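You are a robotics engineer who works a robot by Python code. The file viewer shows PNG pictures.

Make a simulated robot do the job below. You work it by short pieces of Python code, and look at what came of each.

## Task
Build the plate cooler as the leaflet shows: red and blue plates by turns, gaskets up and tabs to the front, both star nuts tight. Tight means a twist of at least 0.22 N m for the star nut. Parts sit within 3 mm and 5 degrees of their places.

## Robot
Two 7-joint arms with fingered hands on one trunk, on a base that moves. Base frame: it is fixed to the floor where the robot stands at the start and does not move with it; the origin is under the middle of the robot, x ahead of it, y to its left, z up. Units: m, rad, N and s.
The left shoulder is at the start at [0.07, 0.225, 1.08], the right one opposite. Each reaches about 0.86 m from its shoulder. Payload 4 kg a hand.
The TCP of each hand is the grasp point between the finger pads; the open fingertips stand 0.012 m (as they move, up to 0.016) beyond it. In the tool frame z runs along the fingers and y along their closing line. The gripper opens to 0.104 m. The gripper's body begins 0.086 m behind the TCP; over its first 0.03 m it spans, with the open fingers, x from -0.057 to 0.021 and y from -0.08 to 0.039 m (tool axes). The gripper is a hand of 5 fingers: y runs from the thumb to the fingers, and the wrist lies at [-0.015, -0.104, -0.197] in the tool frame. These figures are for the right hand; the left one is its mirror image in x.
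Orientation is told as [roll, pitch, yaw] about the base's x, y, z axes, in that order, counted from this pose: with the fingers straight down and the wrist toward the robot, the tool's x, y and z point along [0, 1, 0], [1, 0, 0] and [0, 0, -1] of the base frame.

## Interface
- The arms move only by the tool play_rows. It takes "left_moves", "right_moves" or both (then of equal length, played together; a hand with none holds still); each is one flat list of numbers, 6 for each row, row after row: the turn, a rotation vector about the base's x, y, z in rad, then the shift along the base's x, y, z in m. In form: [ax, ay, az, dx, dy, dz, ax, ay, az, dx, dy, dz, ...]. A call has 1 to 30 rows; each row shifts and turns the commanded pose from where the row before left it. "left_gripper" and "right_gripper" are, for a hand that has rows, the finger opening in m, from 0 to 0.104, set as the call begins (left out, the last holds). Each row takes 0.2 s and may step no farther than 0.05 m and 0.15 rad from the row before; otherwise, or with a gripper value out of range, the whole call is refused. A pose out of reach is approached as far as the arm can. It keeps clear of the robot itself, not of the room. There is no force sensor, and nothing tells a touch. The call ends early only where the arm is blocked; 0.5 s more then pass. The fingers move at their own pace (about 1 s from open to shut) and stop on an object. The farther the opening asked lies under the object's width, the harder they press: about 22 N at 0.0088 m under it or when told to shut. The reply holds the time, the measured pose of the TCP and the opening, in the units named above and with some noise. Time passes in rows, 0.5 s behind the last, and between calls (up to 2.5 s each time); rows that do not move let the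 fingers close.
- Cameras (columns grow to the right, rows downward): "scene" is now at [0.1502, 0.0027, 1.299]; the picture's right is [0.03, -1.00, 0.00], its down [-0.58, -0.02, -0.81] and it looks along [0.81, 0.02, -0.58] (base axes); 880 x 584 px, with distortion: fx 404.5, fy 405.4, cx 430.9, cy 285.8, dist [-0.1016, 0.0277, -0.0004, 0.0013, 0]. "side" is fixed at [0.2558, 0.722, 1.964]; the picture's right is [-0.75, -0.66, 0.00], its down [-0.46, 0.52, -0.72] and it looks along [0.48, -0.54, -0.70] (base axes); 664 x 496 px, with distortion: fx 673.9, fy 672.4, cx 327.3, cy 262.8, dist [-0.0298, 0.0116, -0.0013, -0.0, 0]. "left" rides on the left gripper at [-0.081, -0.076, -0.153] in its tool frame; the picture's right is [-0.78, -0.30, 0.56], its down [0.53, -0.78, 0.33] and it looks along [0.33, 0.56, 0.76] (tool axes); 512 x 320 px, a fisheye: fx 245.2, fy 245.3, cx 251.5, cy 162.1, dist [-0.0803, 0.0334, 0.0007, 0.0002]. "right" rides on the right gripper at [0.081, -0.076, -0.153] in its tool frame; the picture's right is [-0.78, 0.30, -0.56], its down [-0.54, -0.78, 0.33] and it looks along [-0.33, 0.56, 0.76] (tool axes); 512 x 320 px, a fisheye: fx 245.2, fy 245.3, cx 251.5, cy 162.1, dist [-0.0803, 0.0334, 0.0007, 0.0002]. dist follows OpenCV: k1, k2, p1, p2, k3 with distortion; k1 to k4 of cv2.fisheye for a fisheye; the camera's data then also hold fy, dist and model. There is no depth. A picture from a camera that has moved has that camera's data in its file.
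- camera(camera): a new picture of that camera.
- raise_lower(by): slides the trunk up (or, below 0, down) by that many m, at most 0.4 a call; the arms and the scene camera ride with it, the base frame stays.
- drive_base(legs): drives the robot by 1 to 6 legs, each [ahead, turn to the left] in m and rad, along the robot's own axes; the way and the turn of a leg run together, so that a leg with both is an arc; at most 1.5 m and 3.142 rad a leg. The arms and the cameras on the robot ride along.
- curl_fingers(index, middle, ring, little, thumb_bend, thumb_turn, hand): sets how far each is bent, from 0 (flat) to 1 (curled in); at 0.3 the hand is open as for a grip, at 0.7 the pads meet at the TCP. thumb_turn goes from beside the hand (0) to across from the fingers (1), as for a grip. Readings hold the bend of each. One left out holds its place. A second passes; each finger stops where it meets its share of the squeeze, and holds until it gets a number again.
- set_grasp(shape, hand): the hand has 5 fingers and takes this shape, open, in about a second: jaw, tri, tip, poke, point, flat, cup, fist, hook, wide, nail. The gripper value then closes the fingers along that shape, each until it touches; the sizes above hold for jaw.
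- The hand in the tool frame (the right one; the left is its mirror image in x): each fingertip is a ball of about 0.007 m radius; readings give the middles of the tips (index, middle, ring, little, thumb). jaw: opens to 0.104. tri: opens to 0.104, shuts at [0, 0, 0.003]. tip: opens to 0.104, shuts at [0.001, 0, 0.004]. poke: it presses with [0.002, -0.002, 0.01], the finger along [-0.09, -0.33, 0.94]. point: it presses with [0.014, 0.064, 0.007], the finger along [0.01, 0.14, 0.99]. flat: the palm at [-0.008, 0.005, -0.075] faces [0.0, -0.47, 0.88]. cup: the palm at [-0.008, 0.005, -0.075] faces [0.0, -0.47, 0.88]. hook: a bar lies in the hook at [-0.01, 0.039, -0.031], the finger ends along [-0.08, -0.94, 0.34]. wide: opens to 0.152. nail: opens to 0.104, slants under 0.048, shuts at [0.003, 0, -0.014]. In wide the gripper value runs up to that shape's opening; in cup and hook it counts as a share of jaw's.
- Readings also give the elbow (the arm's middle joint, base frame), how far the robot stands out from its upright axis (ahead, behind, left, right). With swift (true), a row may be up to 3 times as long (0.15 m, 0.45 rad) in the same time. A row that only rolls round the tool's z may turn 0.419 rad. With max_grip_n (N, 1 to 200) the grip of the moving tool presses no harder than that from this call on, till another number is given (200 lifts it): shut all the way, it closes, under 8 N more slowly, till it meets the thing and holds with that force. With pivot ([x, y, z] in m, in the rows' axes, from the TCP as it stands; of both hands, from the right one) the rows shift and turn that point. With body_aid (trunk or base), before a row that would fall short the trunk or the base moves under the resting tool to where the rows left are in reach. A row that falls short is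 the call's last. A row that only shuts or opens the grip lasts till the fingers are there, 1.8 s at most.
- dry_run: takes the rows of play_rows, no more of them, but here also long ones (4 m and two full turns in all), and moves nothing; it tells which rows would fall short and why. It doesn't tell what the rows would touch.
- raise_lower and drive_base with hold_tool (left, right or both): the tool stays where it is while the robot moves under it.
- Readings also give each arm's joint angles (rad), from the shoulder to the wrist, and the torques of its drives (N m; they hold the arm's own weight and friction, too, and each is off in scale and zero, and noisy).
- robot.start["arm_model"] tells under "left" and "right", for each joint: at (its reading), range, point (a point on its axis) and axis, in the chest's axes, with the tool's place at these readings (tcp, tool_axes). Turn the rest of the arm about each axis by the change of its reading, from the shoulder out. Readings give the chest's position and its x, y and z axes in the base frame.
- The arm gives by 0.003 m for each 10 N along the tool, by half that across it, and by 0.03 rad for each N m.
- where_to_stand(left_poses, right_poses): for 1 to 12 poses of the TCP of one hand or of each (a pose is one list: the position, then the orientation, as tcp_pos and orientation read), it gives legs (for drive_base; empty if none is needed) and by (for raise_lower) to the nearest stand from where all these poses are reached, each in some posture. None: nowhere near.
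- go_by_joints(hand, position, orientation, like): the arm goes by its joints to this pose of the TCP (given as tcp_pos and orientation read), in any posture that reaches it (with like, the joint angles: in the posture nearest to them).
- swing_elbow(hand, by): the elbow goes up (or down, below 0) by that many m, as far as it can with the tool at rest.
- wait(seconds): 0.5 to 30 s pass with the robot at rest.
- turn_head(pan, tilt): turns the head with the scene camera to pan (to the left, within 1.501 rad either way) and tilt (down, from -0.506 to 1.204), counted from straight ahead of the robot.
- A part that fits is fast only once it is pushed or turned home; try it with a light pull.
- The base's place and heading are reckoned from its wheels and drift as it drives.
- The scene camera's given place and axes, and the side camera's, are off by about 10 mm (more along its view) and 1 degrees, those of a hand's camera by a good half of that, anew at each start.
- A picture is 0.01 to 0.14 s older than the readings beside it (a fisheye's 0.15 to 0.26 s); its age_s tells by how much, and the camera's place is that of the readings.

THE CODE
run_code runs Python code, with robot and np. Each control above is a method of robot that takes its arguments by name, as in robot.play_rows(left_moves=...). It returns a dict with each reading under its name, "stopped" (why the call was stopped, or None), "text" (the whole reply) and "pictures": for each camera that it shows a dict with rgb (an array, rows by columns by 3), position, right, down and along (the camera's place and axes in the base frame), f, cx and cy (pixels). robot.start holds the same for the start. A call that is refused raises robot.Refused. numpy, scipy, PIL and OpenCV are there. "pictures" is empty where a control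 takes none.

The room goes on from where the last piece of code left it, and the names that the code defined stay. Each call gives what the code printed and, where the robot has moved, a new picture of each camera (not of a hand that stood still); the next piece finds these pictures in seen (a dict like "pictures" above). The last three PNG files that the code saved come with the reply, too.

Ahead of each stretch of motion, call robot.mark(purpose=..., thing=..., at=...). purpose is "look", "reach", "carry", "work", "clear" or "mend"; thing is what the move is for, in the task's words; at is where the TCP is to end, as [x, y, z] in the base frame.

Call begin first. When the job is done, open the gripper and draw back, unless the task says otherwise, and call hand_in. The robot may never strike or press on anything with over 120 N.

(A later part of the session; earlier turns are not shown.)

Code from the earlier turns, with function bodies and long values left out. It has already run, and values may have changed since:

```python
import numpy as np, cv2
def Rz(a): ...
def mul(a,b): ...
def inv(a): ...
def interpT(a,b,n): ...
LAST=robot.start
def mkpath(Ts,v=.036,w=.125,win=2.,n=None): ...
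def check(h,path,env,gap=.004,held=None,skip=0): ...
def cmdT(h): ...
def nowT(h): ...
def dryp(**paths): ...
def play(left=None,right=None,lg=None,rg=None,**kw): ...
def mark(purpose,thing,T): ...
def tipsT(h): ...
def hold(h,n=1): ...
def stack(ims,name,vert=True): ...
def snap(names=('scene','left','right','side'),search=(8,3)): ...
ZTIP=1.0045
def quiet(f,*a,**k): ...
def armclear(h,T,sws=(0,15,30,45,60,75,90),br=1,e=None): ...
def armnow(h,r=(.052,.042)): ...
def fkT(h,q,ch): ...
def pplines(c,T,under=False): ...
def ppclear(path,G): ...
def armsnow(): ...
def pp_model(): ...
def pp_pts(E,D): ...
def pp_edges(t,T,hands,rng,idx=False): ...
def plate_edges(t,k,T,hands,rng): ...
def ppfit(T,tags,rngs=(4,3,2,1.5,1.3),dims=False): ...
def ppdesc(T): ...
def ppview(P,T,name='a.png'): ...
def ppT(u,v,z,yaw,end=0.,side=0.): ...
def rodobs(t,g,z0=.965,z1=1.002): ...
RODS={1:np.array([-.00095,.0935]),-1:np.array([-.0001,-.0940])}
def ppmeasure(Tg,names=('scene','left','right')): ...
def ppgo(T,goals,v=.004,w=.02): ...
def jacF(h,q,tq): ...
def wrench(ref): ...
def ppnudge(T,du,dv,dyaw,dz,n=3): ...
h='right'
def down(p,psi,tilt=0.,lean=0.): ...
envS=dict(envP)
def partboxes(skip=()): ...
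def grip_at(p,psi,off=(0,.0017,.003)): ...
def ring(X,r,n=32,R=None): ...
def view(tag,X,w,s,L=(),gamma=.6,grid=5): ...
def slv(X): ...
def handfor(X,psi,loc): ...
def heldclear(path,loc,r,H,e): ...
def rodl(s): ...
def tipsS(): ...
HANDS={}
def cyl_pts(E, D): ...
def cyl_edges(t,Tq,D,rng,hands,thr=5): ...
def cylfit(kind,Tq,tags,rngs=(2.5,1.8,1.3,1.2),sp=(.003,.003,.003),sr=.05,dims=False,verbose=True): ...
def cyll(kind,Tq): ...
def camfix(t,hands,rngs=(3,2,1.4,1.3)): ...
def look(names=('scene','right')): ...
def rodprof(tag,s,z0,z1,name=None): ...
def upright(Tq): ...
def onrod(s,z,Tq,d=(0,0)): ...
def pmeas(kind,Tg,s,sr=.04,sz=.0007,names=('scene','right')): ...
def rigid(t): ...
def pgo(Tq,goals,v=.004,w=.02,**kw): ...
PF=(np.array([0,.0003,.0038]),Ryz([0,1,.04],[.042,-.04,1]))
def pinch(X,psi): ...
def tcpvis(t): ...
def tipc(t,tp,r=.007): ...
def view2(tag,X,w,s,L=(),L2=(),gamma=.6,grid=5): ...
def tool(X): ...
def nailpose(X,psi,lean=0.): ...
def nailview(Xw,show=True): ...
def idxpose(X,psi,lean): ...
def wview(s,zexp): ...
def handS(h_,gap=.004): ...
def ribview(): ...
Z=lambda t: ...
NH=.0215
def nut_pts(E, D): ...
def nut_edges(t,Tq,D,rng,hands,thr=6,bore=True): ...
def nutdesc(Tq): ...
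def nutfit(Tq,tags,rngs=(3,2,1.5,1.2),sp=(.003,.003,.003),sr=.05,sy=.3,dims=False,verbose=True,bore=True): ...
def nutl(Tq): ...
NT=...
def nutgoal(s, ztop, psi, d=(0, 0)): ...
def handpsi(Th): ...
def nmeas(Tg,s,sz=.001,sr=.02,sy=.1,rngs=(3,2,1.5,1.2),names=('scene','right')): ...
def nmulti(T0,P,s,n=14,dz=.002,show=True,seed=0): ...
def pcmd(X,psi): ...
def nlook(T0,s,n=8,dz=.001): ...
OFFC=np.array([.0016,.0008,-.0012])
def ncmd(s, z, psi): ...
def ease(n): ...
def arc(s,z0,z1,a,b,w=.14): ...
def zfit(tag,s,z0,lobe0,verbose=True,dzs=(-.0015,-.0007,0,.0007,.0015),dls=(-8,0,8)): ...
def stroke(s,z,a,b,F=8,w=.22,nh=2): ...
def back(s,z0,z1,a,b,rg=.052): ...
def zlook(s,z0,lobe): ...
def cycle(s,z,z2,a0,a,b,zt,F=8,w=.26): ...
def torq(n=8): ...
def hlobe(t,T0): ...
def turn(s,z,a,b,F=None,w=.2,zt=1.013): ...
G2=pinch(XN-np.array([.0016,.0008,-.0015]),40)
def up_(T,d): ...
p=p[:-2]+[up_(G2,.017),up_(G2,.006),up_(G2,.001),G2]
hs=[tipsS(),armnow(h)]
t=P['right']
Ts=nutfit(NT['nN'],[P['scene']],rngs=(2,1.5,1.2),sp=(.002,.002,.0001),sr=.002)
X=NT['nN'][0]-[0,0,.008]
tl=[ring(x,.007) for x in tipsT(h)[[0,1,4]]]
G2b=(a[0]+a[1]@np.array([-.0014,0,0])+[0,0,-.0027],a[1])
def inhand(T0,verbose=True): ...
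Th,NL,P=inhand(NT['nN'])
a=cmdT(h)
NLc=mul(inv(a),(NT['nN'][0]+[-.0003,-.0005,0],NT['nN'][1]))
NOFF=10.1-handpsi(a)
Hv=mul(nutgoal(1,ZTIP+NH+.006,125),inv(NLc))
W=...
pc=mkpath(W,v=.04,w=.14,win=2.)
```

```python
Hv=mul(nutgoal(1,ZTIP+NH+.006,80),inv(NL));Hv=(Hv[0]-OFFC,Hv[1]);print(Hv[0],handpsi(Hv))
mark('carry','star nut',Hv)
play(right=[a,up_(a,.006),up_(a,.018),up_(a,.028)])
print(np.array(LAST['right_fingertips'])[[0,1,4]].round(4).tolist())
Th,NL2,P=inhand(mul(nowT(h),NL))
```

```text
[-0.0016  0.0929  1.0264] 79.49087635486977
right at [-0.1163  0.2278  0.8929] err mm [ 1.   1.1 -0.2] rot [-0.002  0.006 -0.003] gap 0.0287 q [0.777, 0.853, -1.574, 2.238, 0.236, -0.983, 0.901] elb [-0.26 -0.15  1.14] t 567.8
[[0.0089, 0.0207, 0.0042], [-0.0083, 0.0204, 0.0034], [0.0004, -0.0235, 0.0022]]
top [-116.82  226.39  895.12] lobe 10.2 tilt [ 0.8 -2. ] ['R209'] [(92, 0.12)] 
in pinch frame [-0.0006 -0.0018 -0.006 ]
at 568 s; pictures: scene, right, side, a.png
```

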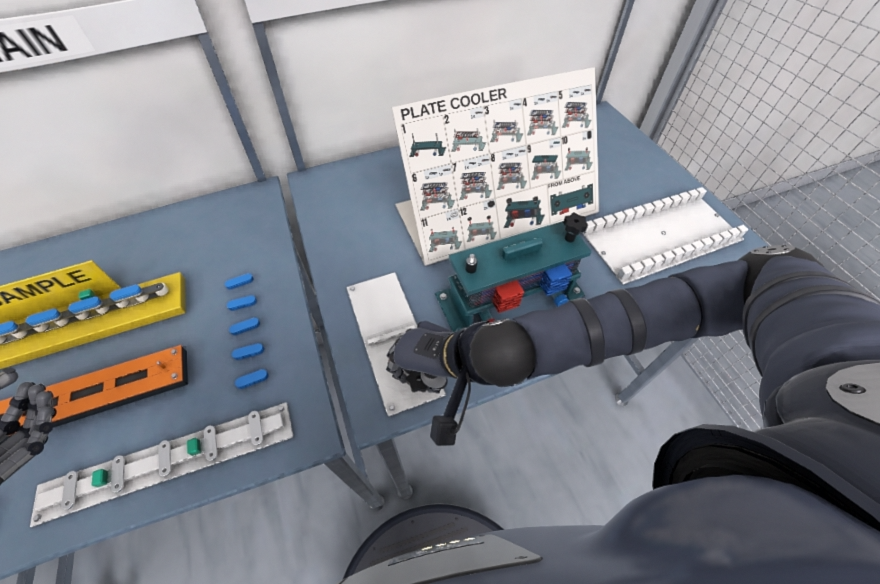

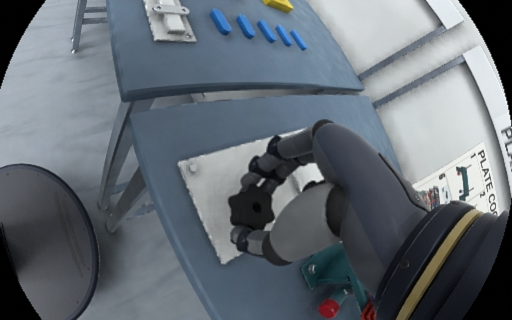

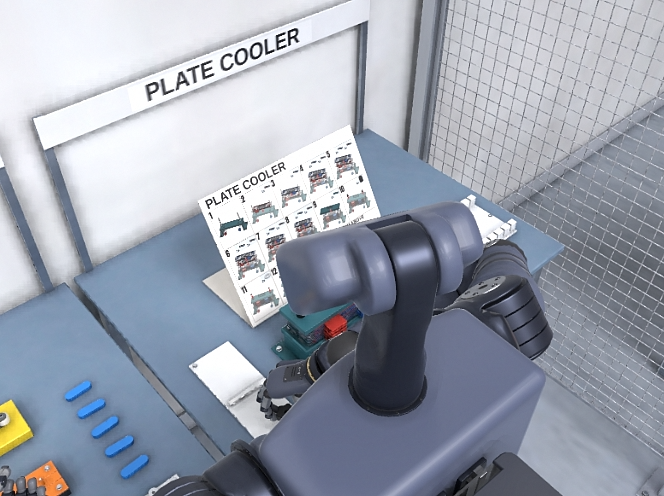

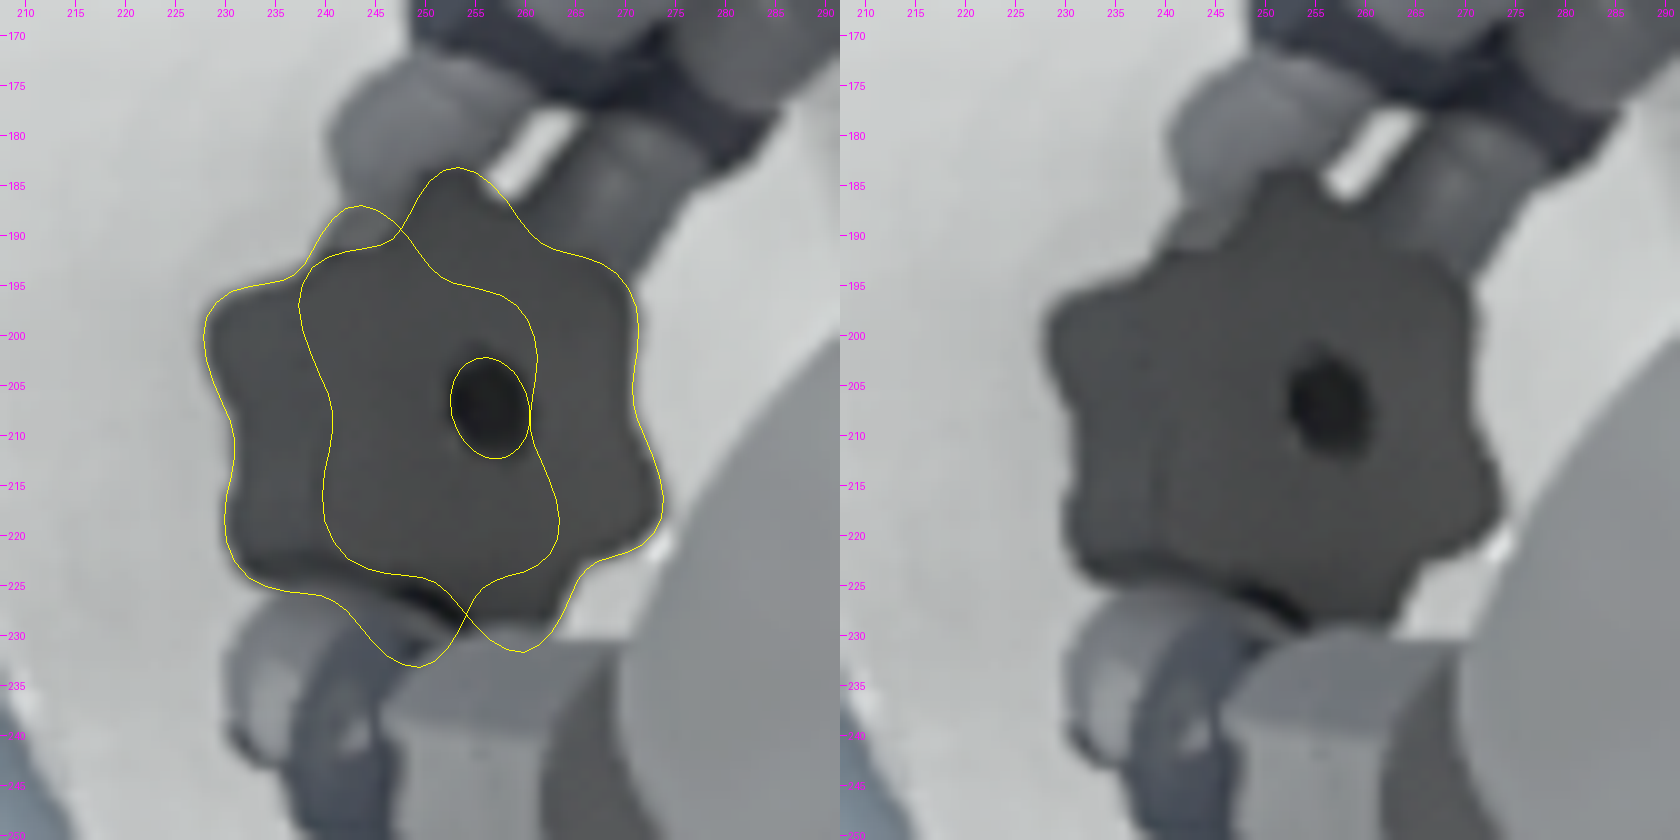

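```python
NL=mul(inv(tcpvis(P['right'])),Th);print(NL[0],mul(inv(PF),NL)[0])
a=cmdT(h)
Hv=mul(nutgoal(1,ZTIP+NH+.007,80),inv(NL));Hv=(Hv[0]-OFFC,Hv[1])
W=[a,up_(a,.04),(np.array([-.08,.185,1.025]),pinch([0,0,0],60)[1]),up_((Hv[0]+[-.014,.016,0],pinch([0,0,0],76)[1]),.026),up_(Hv,.012),Hv]
pc=mkpath(W,v=.036,w=.12,win=2.)
pc=pc[:-1]+[up_(Hv,.002),Hv]
d=dryp(right=pc);print(len(pc),d,check(h,pc,envS,gap=.029))
for x in pc: print(x[0].round(4),round(handpsi(x)))
assert d.startswith('every')
mark('carry','star nut',Hv)
play(right=pc)
Tq,P=nlook(mul((Hv[0]+OFFC,Hv[1]),NL),1,n=6)
```

```text
[-0.0007 -0.0006 -0.0066] [-0.0003 -0.0014 -0.0104]
12 every row is in reach ((np.float64(0.0185), 'rodL', 11), (9, None, 0))
[-0.1173  0.2268  0.8931] 40
[-0.1173  0.2268  0.9028] 40
[-0.1146  0.2237  0.928 ] 42
[-0.1062  0.2143  0.9603] 46
[-0.0938  0.2004  0.9911] 53
[-0.0792  0.1837  1.0172] 59
[-0.06    0.1612  1.0338] 65
[-0.0379  0.1349  1.0439] 71
[-0.0172  0.1104  1.0447] 76
[-0.0052  0.0964  1.0352] 79
[-0.0026  0.0935  1.0296] 80
[-0.0026  0.0935  1.0276] 80
right at [-0.0013  0.0947  1.0249] err mm [ 1.3  1.2 -2.7] rot [-0.005  0.003  0.001] gap 0.0286 q [1.288, 1.1, -1.484, 1.845, 1.847, -0.916, -0.876] elb [-0.27 -0.2   1.26] t 570.3
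('S210', (46, 163, np.float64(0.1)), array([ 0.0005,  0.0005,  0.0008, -0.0005, -0.0005,  0.0006]))
('R210', (8, 92, np.float64(0.1)), array([-0.0013, -0.0004,  0.0012, -0.0011, -0.0008,  0.0014]))
100.6 top [  -1.58   94.15 1033.47] lobe 50.7 tilt [-0.1 -0.9] [(65, 0.3), (91, 0.12)] bottom [-0.6  1. ] over tip 7.5
98.6 top [  -1.56   94.15 1033.44] lobe 50.7 tilt [ 0.1 -0.7] [(65, 0.29), (90, 0.13)] bottom [-0.6  0.9] over tip 7.4
97.8 top [  -1.59   94.14 1033.5 ] lobe 50.6 tilt [-0.  -0.8] [(65, 0.32), (90, 0.12)] bottom [-0.6  0.9] over tip 7.5
97.5 top [  -1.56   94.14 1033.47] lobe 50.7 tilt [ 0.1 -0.8] [(65, 0.3), (90, 0.13)] bottom [-0.7  0.9] over tip 7.5
96.5 top [  -1.56   94.15 1033.45] lobe 50.8 tilt [ 0.1 -0.8] [(65, 0.31), (90, 0.13)] bottom [-0.6  1. ] over tip 7.5
in hand [-0.0007 -0.0007 -0.0062] vis-cmd [ 0.9  1.5 -0.4] gap 0.0286
at 570 s; pictures: scene, right, side, a.png, b.png
```

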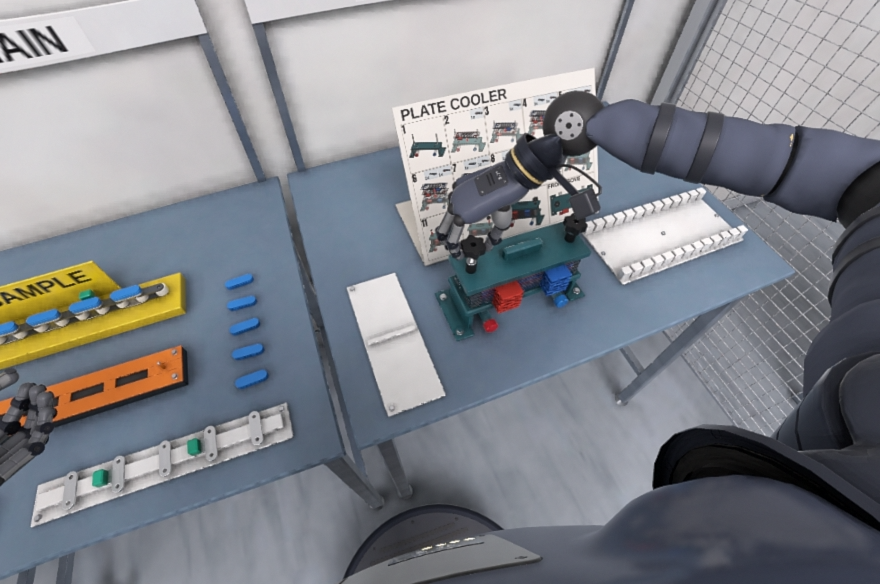

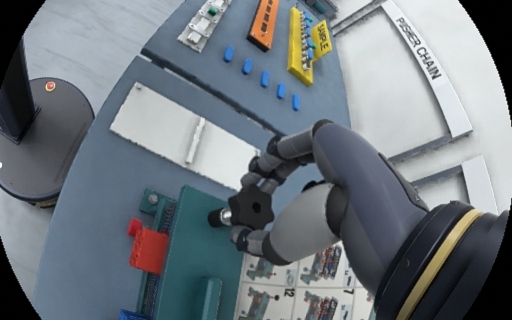

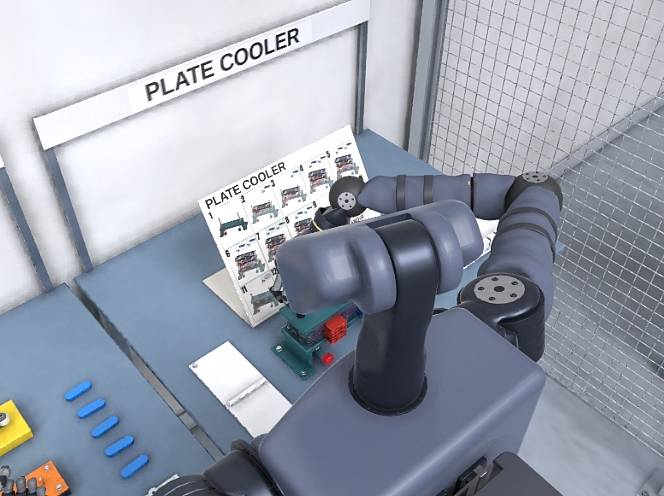

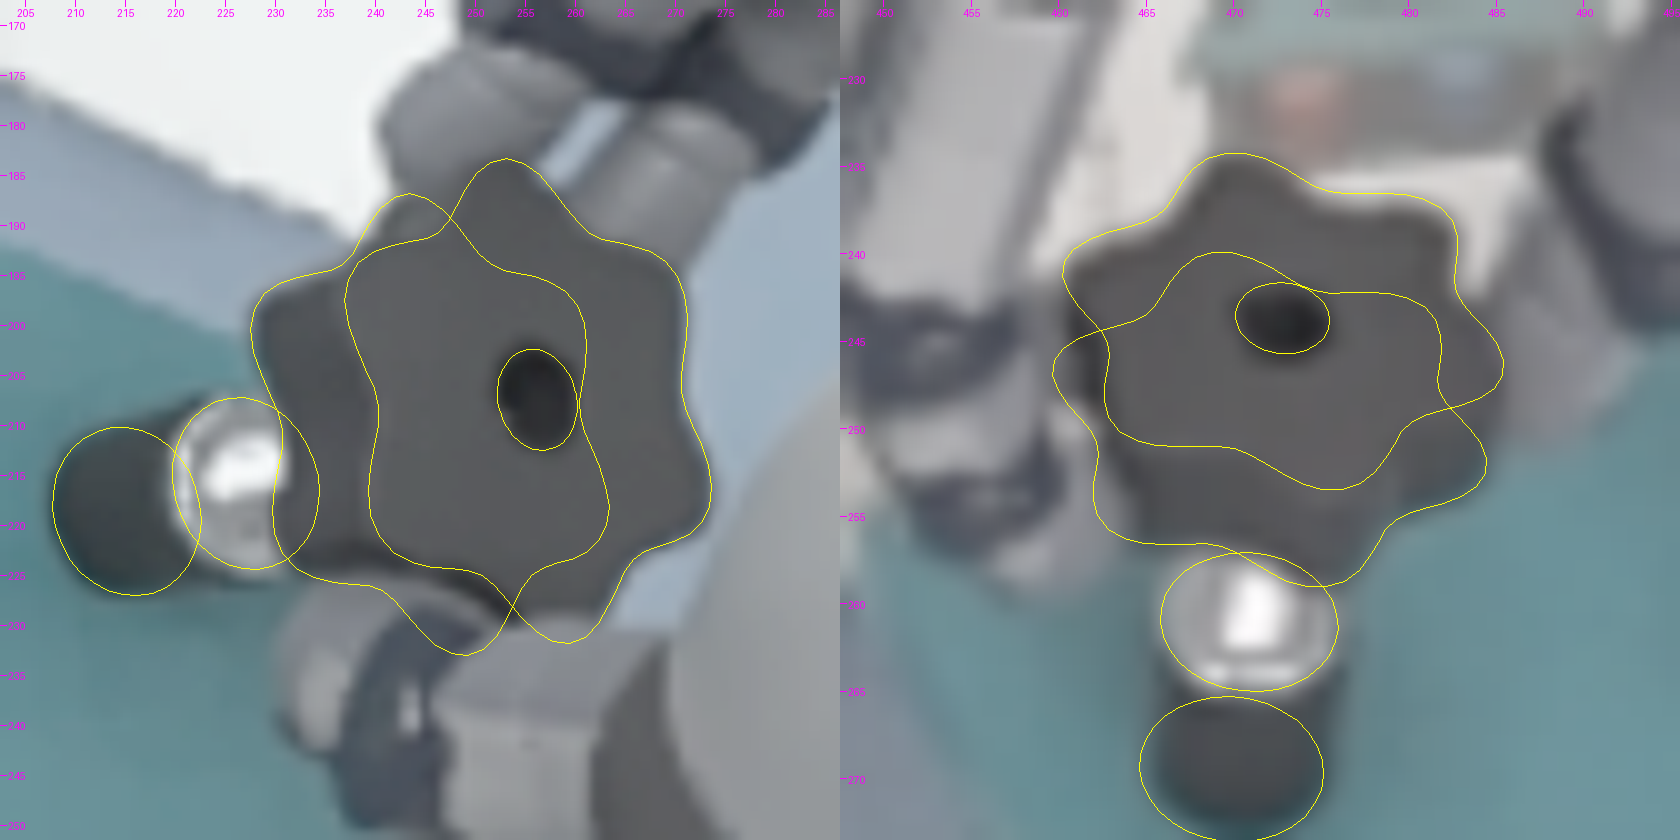

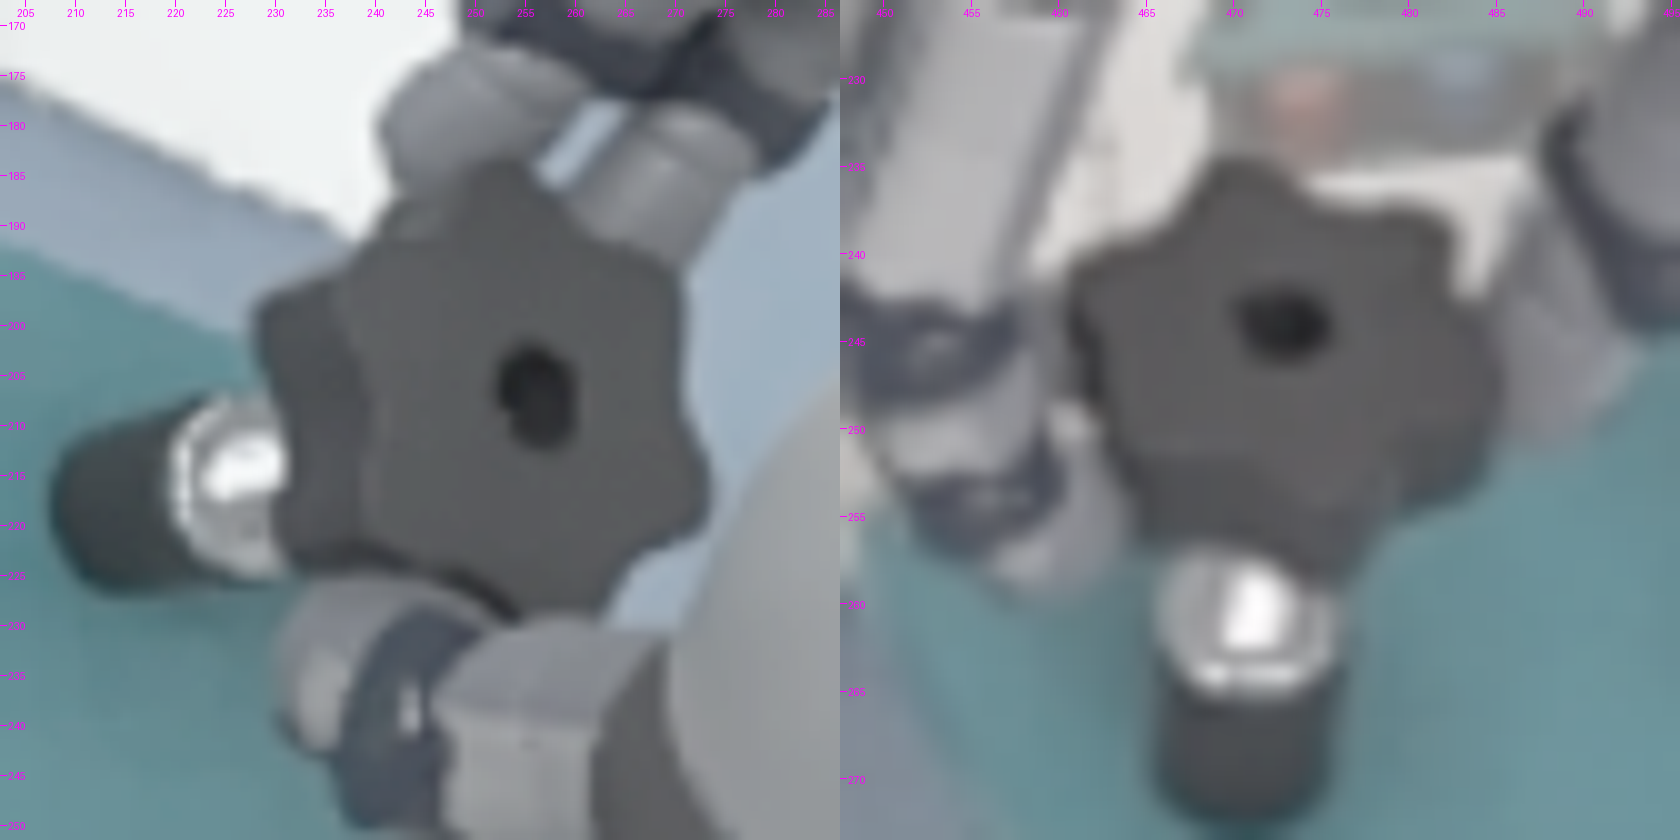

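```python
TREF=list(LAST['right_joint torques'])
R_=upright(Tq)
g1=(np.array([*RODS[1],1.029]),R_);g2=(np.array([*RODS[1],1.0205]),R_)
mark('carry','star nut',mul(g2,mul(inv(Tq),cmdT(h))))
pgo(Tq,[g1,g2],v=.003,w=.02)
print(wrench(TREF))
Tq,P=nlook(g2,1,n=6)
```

```text
right at [-0.0001  0.0937  1.0132] err mm [ 1.9  0.9 -1.4] rot [-0.002 -0.003 -0.   ] gap 0.0277 q [1.286, 1.091, -1.52, 1.836, 1.827, -0.883, -0.885] elb [-0.26 -0.2   1.26] t 572.0
[ 0.54 -0.72  0.17  0.22  0.2   0.19]
('S211', (58, 141, np.float64(0.1)), array([ 0.0007,  0.0011,  0.0002, -0.0001, -0.0001,  0.0009]))
('R211', (8, 91, np.float64(0.1)), array([ 0.0008,  0.0007,  0.0026, -0.0022, -0.0005, -0.0003]))
105.2 top [  -1.29   93.32 1019.61] lobe 49.2 tilt [-0.4 -0.3] [(64, 0.2), (90, 0.15)] bottom [-0.2 -0.1] over tip -6.4
99.1 top [  -1.38   93.35 1019.7 ] lobe 49.0 tilt [-0.6  0.1] [(64, 0.21), (90, 0.17)] bottom [-0.2 -0.2] over tip -6.3
99.1 top [  -1.34   93.34 1019.66] lobe 49.0 tilt [-0.6  0.1] [(64, 0.21), (90, 0.17)] bottom [-0.1 -0.2] over tip -6.3
98.3 top [  -1.35   93.3  1019.66] lobe 49.3 tilt [-0.6 -0.3] [(64, 0.19), (91, 0.19)] bottom [-0.2 -0.1] over tip -6.3
96.7 top [  -1.33   93.29 1019.6 ] lobe 49.4 tilt [-0.7 -0.4] [(64, 0.2), (91, 0.19)] bottom [-0.1 -0.1] over tip -6.4
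in hand [-0.0002 -0.0009 -0.0063] vis-cmd [ 1.2  1.4 -1.3] gap 0.0277
at 572 s; pictures: scene, right, side, a.png, b.png
```

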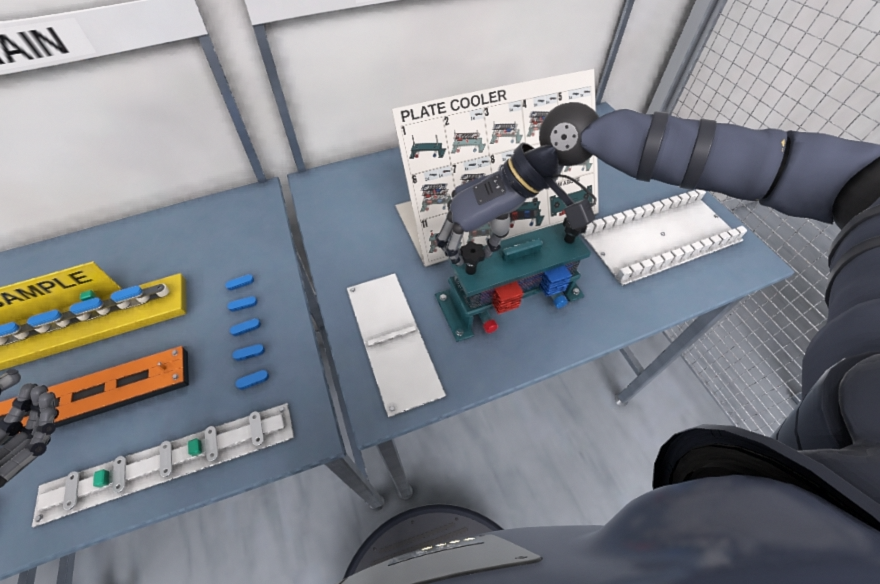

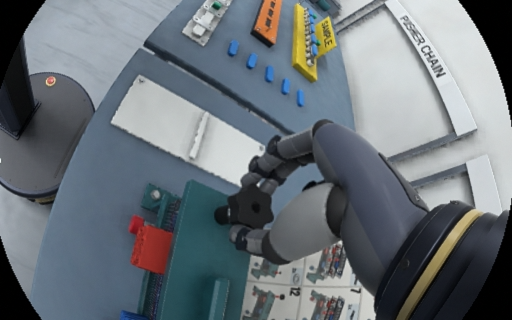

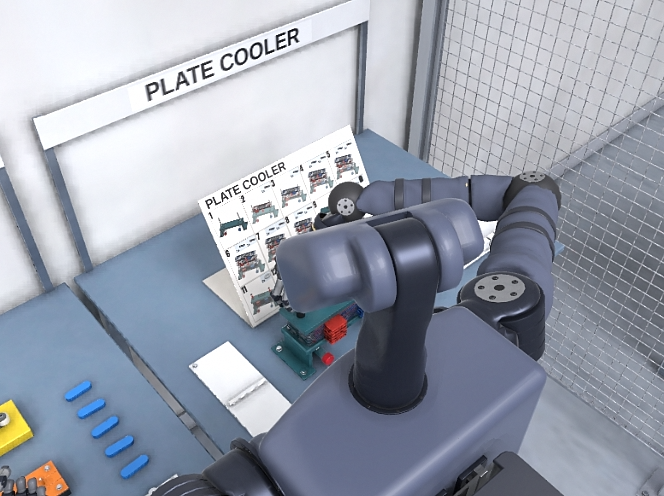

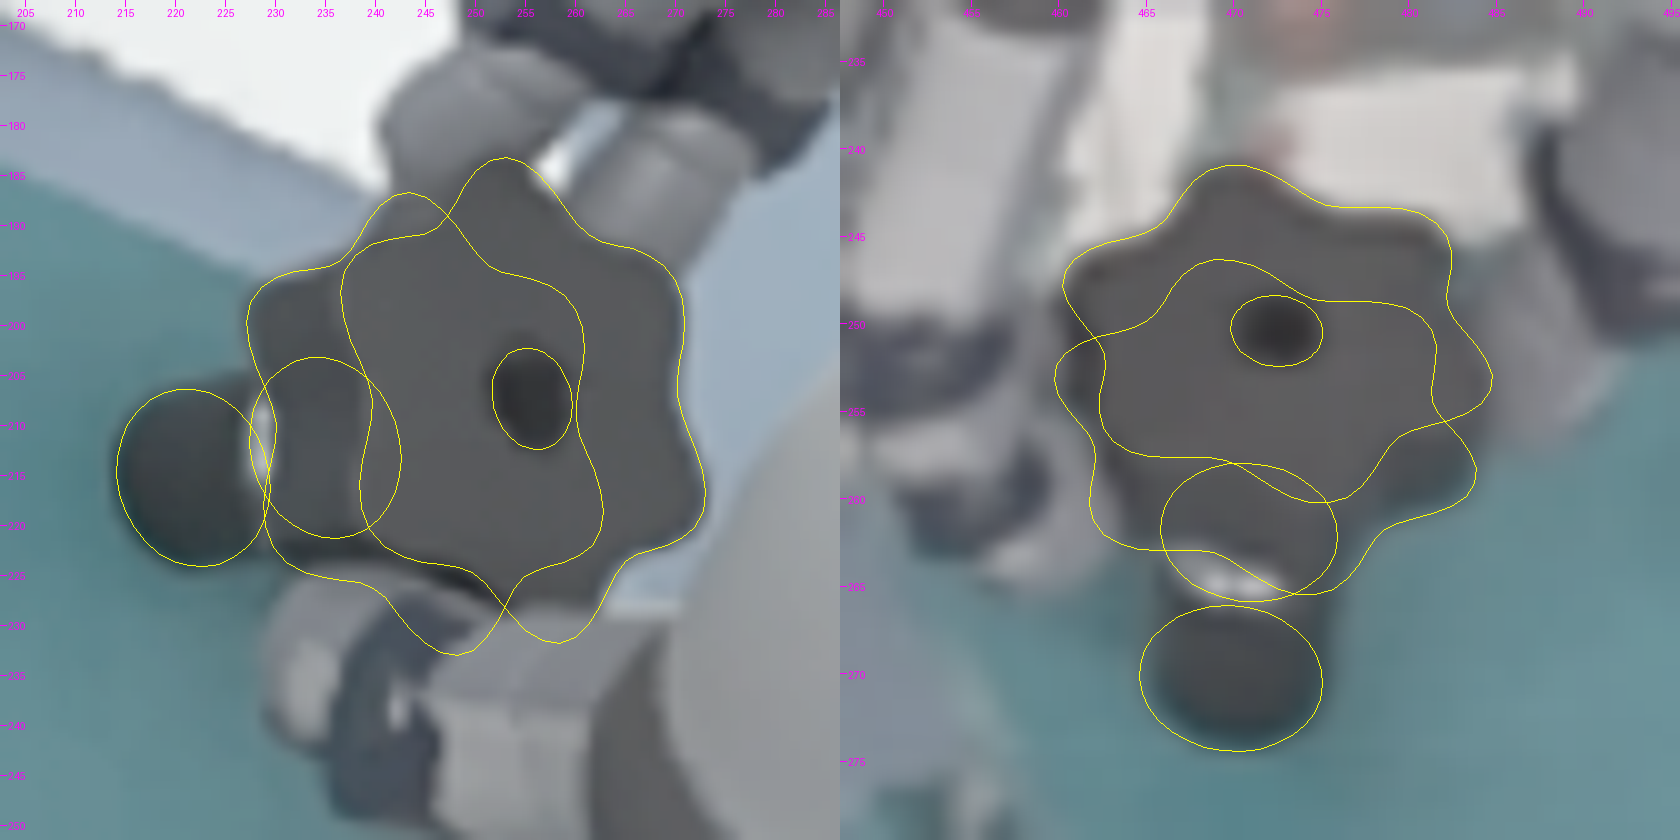

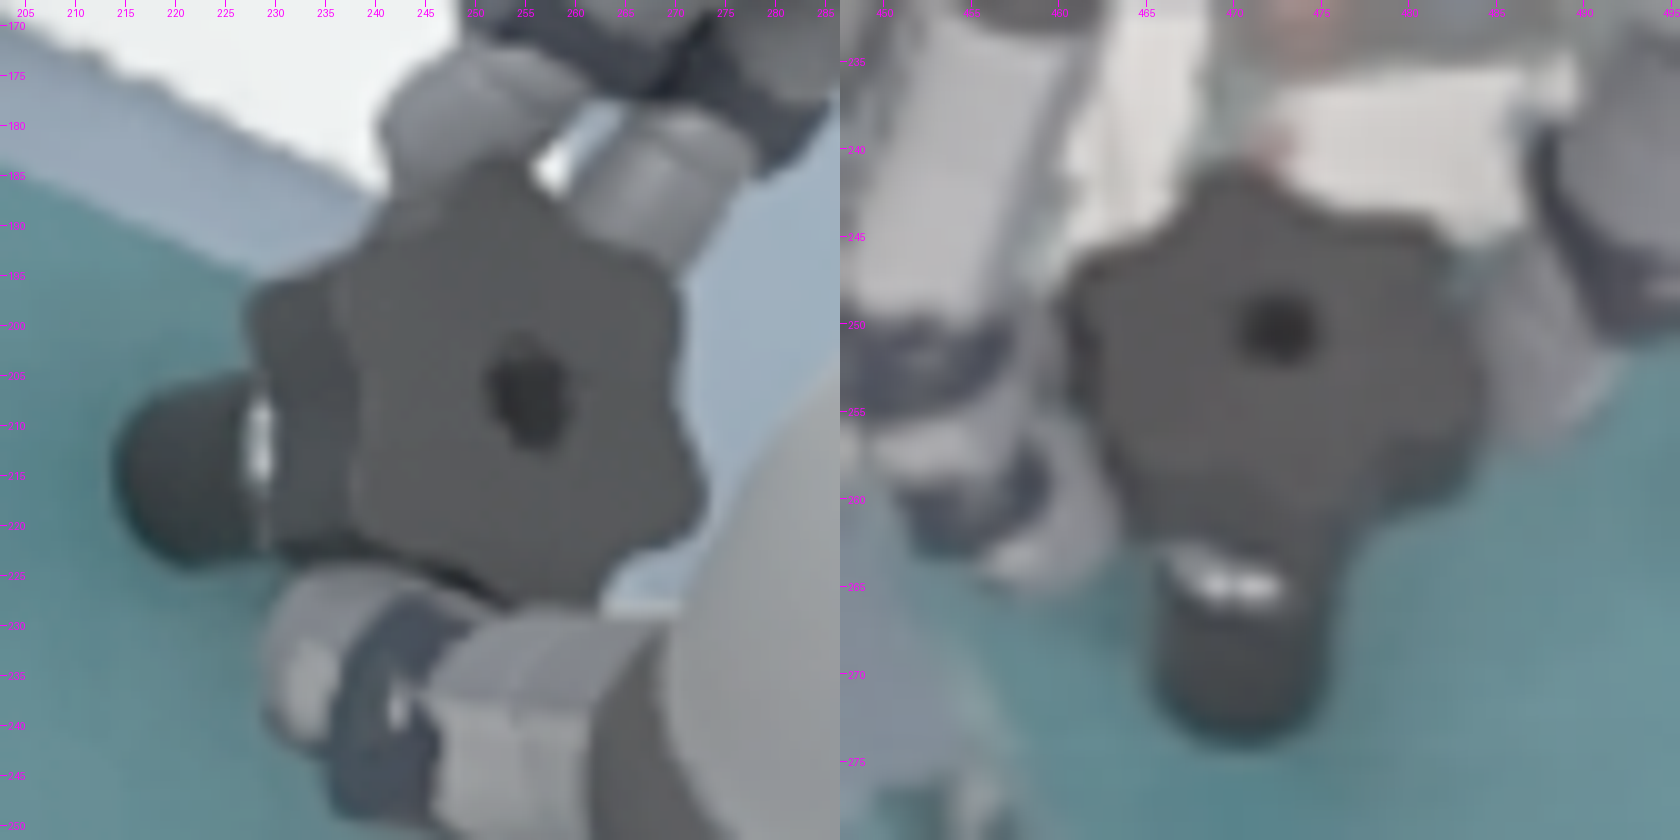

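```python
a=cmdT(h);C0=np.r_[np.array(RODS[1])-[.0013,.0010],0]
def about(T,C0,deg,dz=0):
    R=Rz(np.radians(deg));return (C0+R@(T[0]-C0)+[0,0,dz],R@T[1])
b=up_(a,-.0032);ps0=handpsi(a)
n=18
p=[a,up_(a,-.0012),up_(a,-.0025),b]+[about(b,C0,(-50-ps0)*f,-.0006*f) for f in ease(n)[1:]]
d=dryp(right=p);print(ps0,d,check(h,p,envS,gap=.029),np.diff(ease(n)).max()*np.radians(50+ps0))
assert d.startswith('every')
mark('work','star nut',p[-1])
play(right=p)
print(np.array(LAST['right_fingertips'])[[0,1,4]].round(4).tolist(),LAST['right_joint torques'])
Tq,P=zlook(1,1.016,-50+32);hlobe(P['right'],Tq)
```

```text
79.70408196539421 every row is in reach ((np.float64(0.0075), 'rodL', 11), (9, None, 0)) 0.13637128214293556
right at [0.0005 0.0935 1.0098] err mm [ 2.7  1.4 -1. ] rot [ 0.002  0.    -0.002] gap 0.0291 q [1.211, 0.712, -1.48, 2.035, 0.724, -1.953, 2.018] elb [-0.17 -0.12  1.22] t 576.7
[[0.0089, 0.0207, 0.0042], [-0.0077, 0.0222, 0.0042], [-0.0005, -0.0231, 0.003]] [9.14, -0.63, 6.38, 2.75, -0.38, -0.32, 0.07]
('S212', (62, 127, np.float64(0.1)), array([0.0004, 0.0013, 0.0005, 0.0002, 0.0003, 0.0009]))
('R212', (60, 65, np.float64(0.16)), array([-0.0017,  0.003 , -0.0003,  0.0003, -0.0002, -0.0007]))
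S212 27.4 top [  -0.97   93.42 1016.56] lobe -15.6 tilt [ 0.1 -0.1] (40, 0.17)
S212 25.4 top [  -0.94   93.48 1016.55] lobe -16.3 tilt [ 0.1 -0.1] (40, 0.19)
S212 25.4 top [  -0.96   93.46 1016.56] lobe -15.9 tilt [ 0.1 -0.1] (40, 0.19)
lobe over hand yaw 35.1 [-0.0024  0.0003 -0.0053] [(86, 0.2)]
at 577 s; pictures: scene, right, side, a.png, b.png
```

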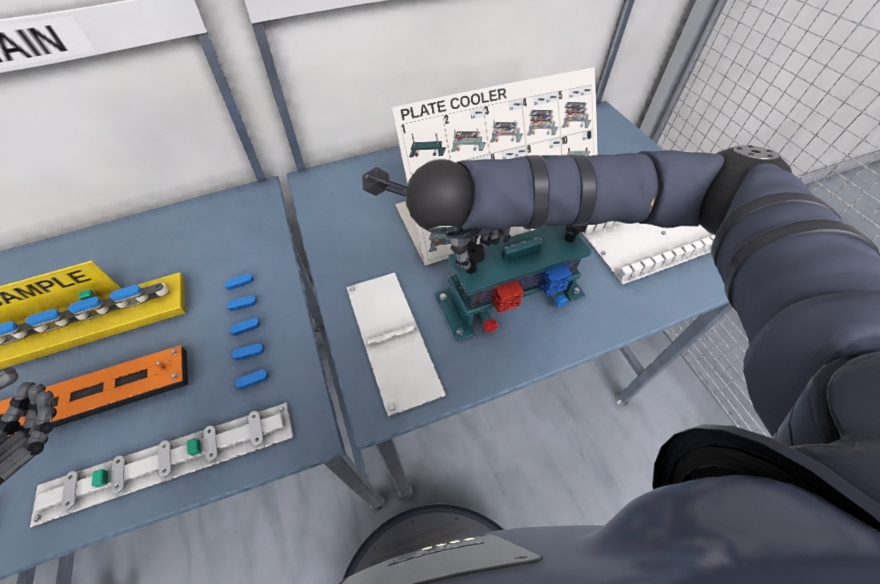

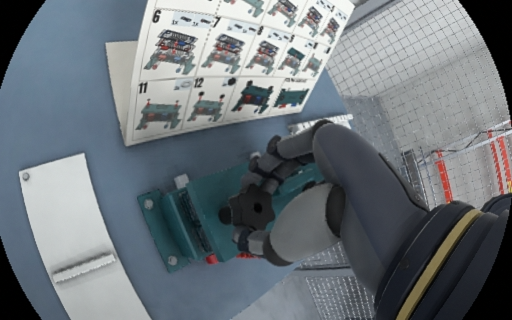

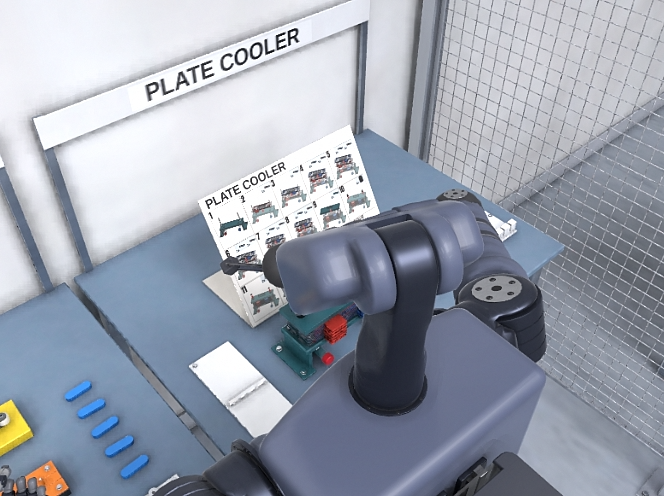

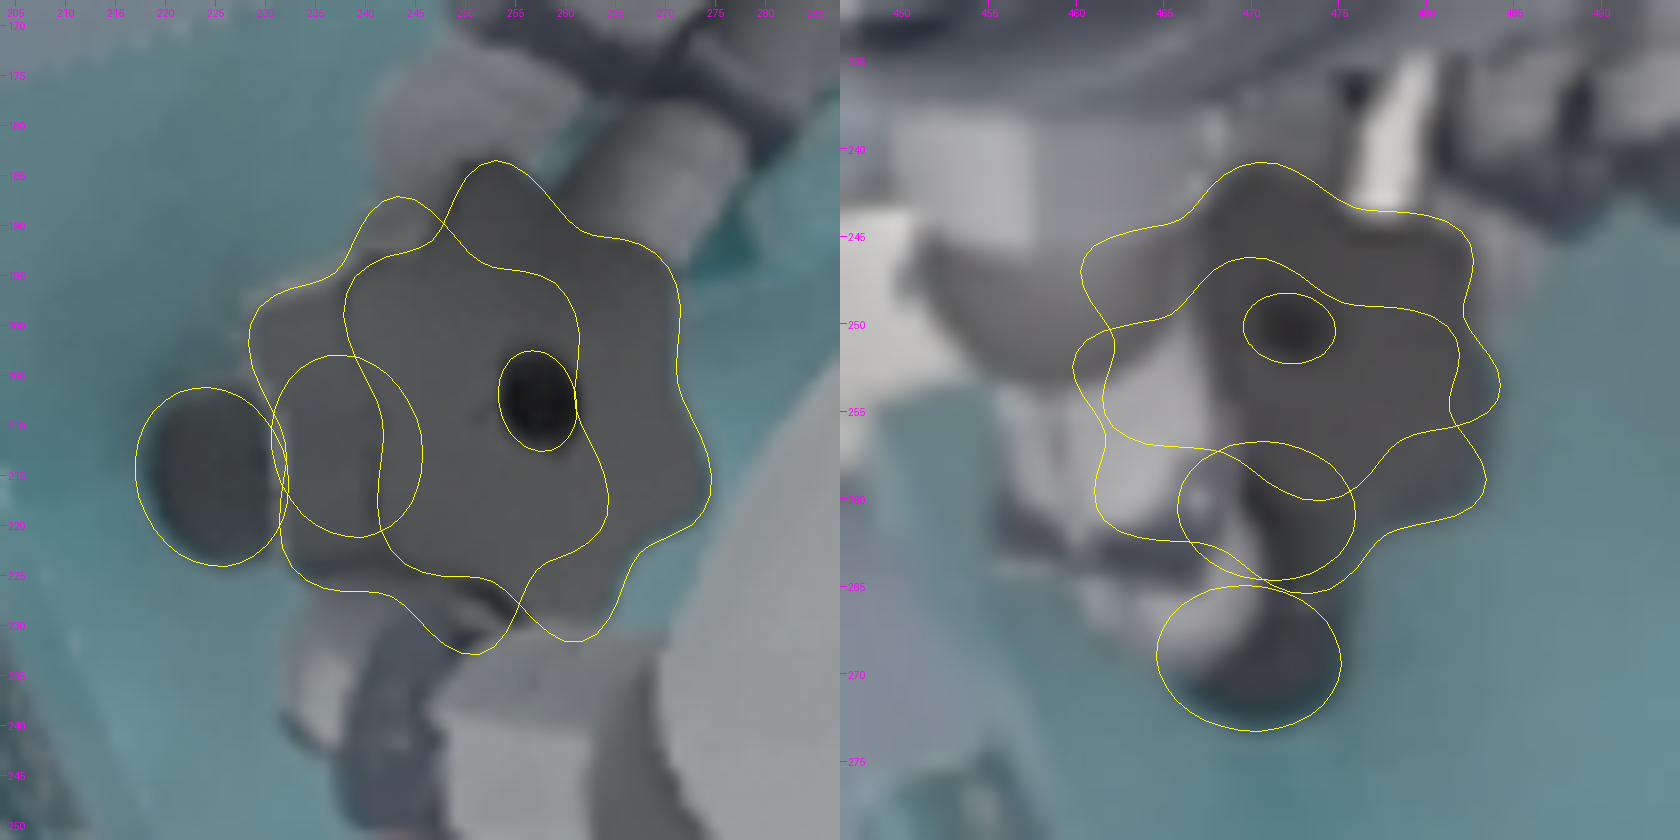

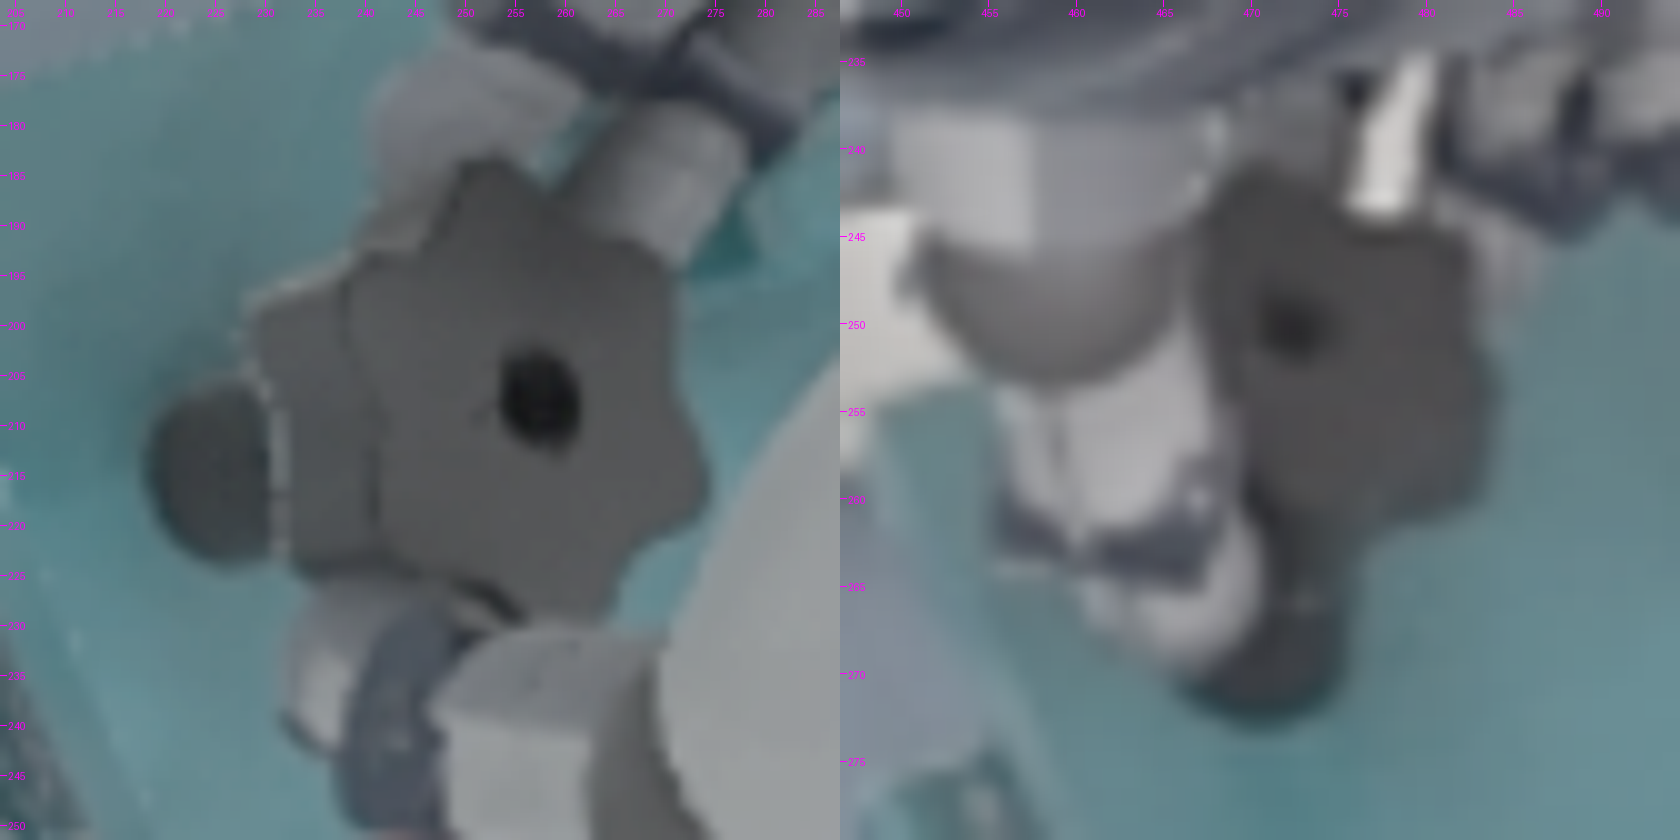

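```python
z=1.0085;zt=1.0165
a=cmdT(h);A=ncmd(1,z,-46)
pb=[a,a,A]+arc(1,z,z,-46,134,w=.36)[1:]
p=[pb[-1]]*4+arc(1,z,z,134,-46,w=.26)[1:]
d=dryp(right=pb+arc(1,z,z,134,-46,w=.26)[1:]);print(d,check(h,pb,envS,gap=.052));assert d.startswith('every')
mark('reach','star nut',pb[-1]);play(right=pb,rg=.052)
mark('work','star nut',p[-1]);play(right=p,rg=0,max_grip_n=8)
print(np.array(LAST['right_fingertips'])[[0,1,4]].round(4).tolist(),LAST['right_joint torques'])
zt-=.0006
Tq,P=zlook(1,zt,-46+33);hlobe(P['right'],Tq)
```

```text
every row is in reach ((np.float64(0.0186), 'rodL', 7), (9, None, 0))
right at [-0.001   0.0947  1.0138] err mm [1.5 2.  0.6] rot [-0.001 -0.005  0.005] gap 0.052 q [1.393, 0.775, -1.583, 1.426, 2.098, -1.534, -1.785] elb [-0.18 -0.13  1.26] t 581.0
right at [0.0011 0.092  1.0134] err mm [ 3.7 -0.7  0.2] rot [ 0.007 -0.007 -0.   ] gap 0.0291 q [1.26, 0.789, -1.548, 2.112, 0.707, -1.822, 2.04] elb [-0.19 -0.14  1.23] t 585.7
[[0.0086, 0.021, 0.0036], [-0.0093, 0.021, 0.0044], [-0.0018, -0.0231, 0.0035]] [8.68, -1.0, 6.93, 2.37, -0.23, 0.18, 0.05]
('S213', (66, 124, np.float64(0.11)), array([ 0.0005, -0.0003,  0.0005, -0.0008, -0.0001, -0.    ]))
('R213', (68, 64, np.float64(0.19)), array([-0.    ,  0.0033,  0.0051, -0.0012, -0.0012, -0.0001]))
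S213 18.4 top [  -0.99   93.45 1016.23] lobe -14.9 tilt [0. 0.] (22, 0.11)
S213 17.3 top [  -1.     93.43 1016.17] lobe -15.2 tilt [0. 0.] (22, 0.13)
S213 16.7 top [  -0.98   93.47 1016.32] lobe -15.1 tilt [0. 0.] (22, 0.14)
lobe over hand yaw 31.5 [ 0.0018 -0.0021 -0.0058] [(87, 0.28)]
at 586 s; pictures: scene, right, side, a.png, b.png
```

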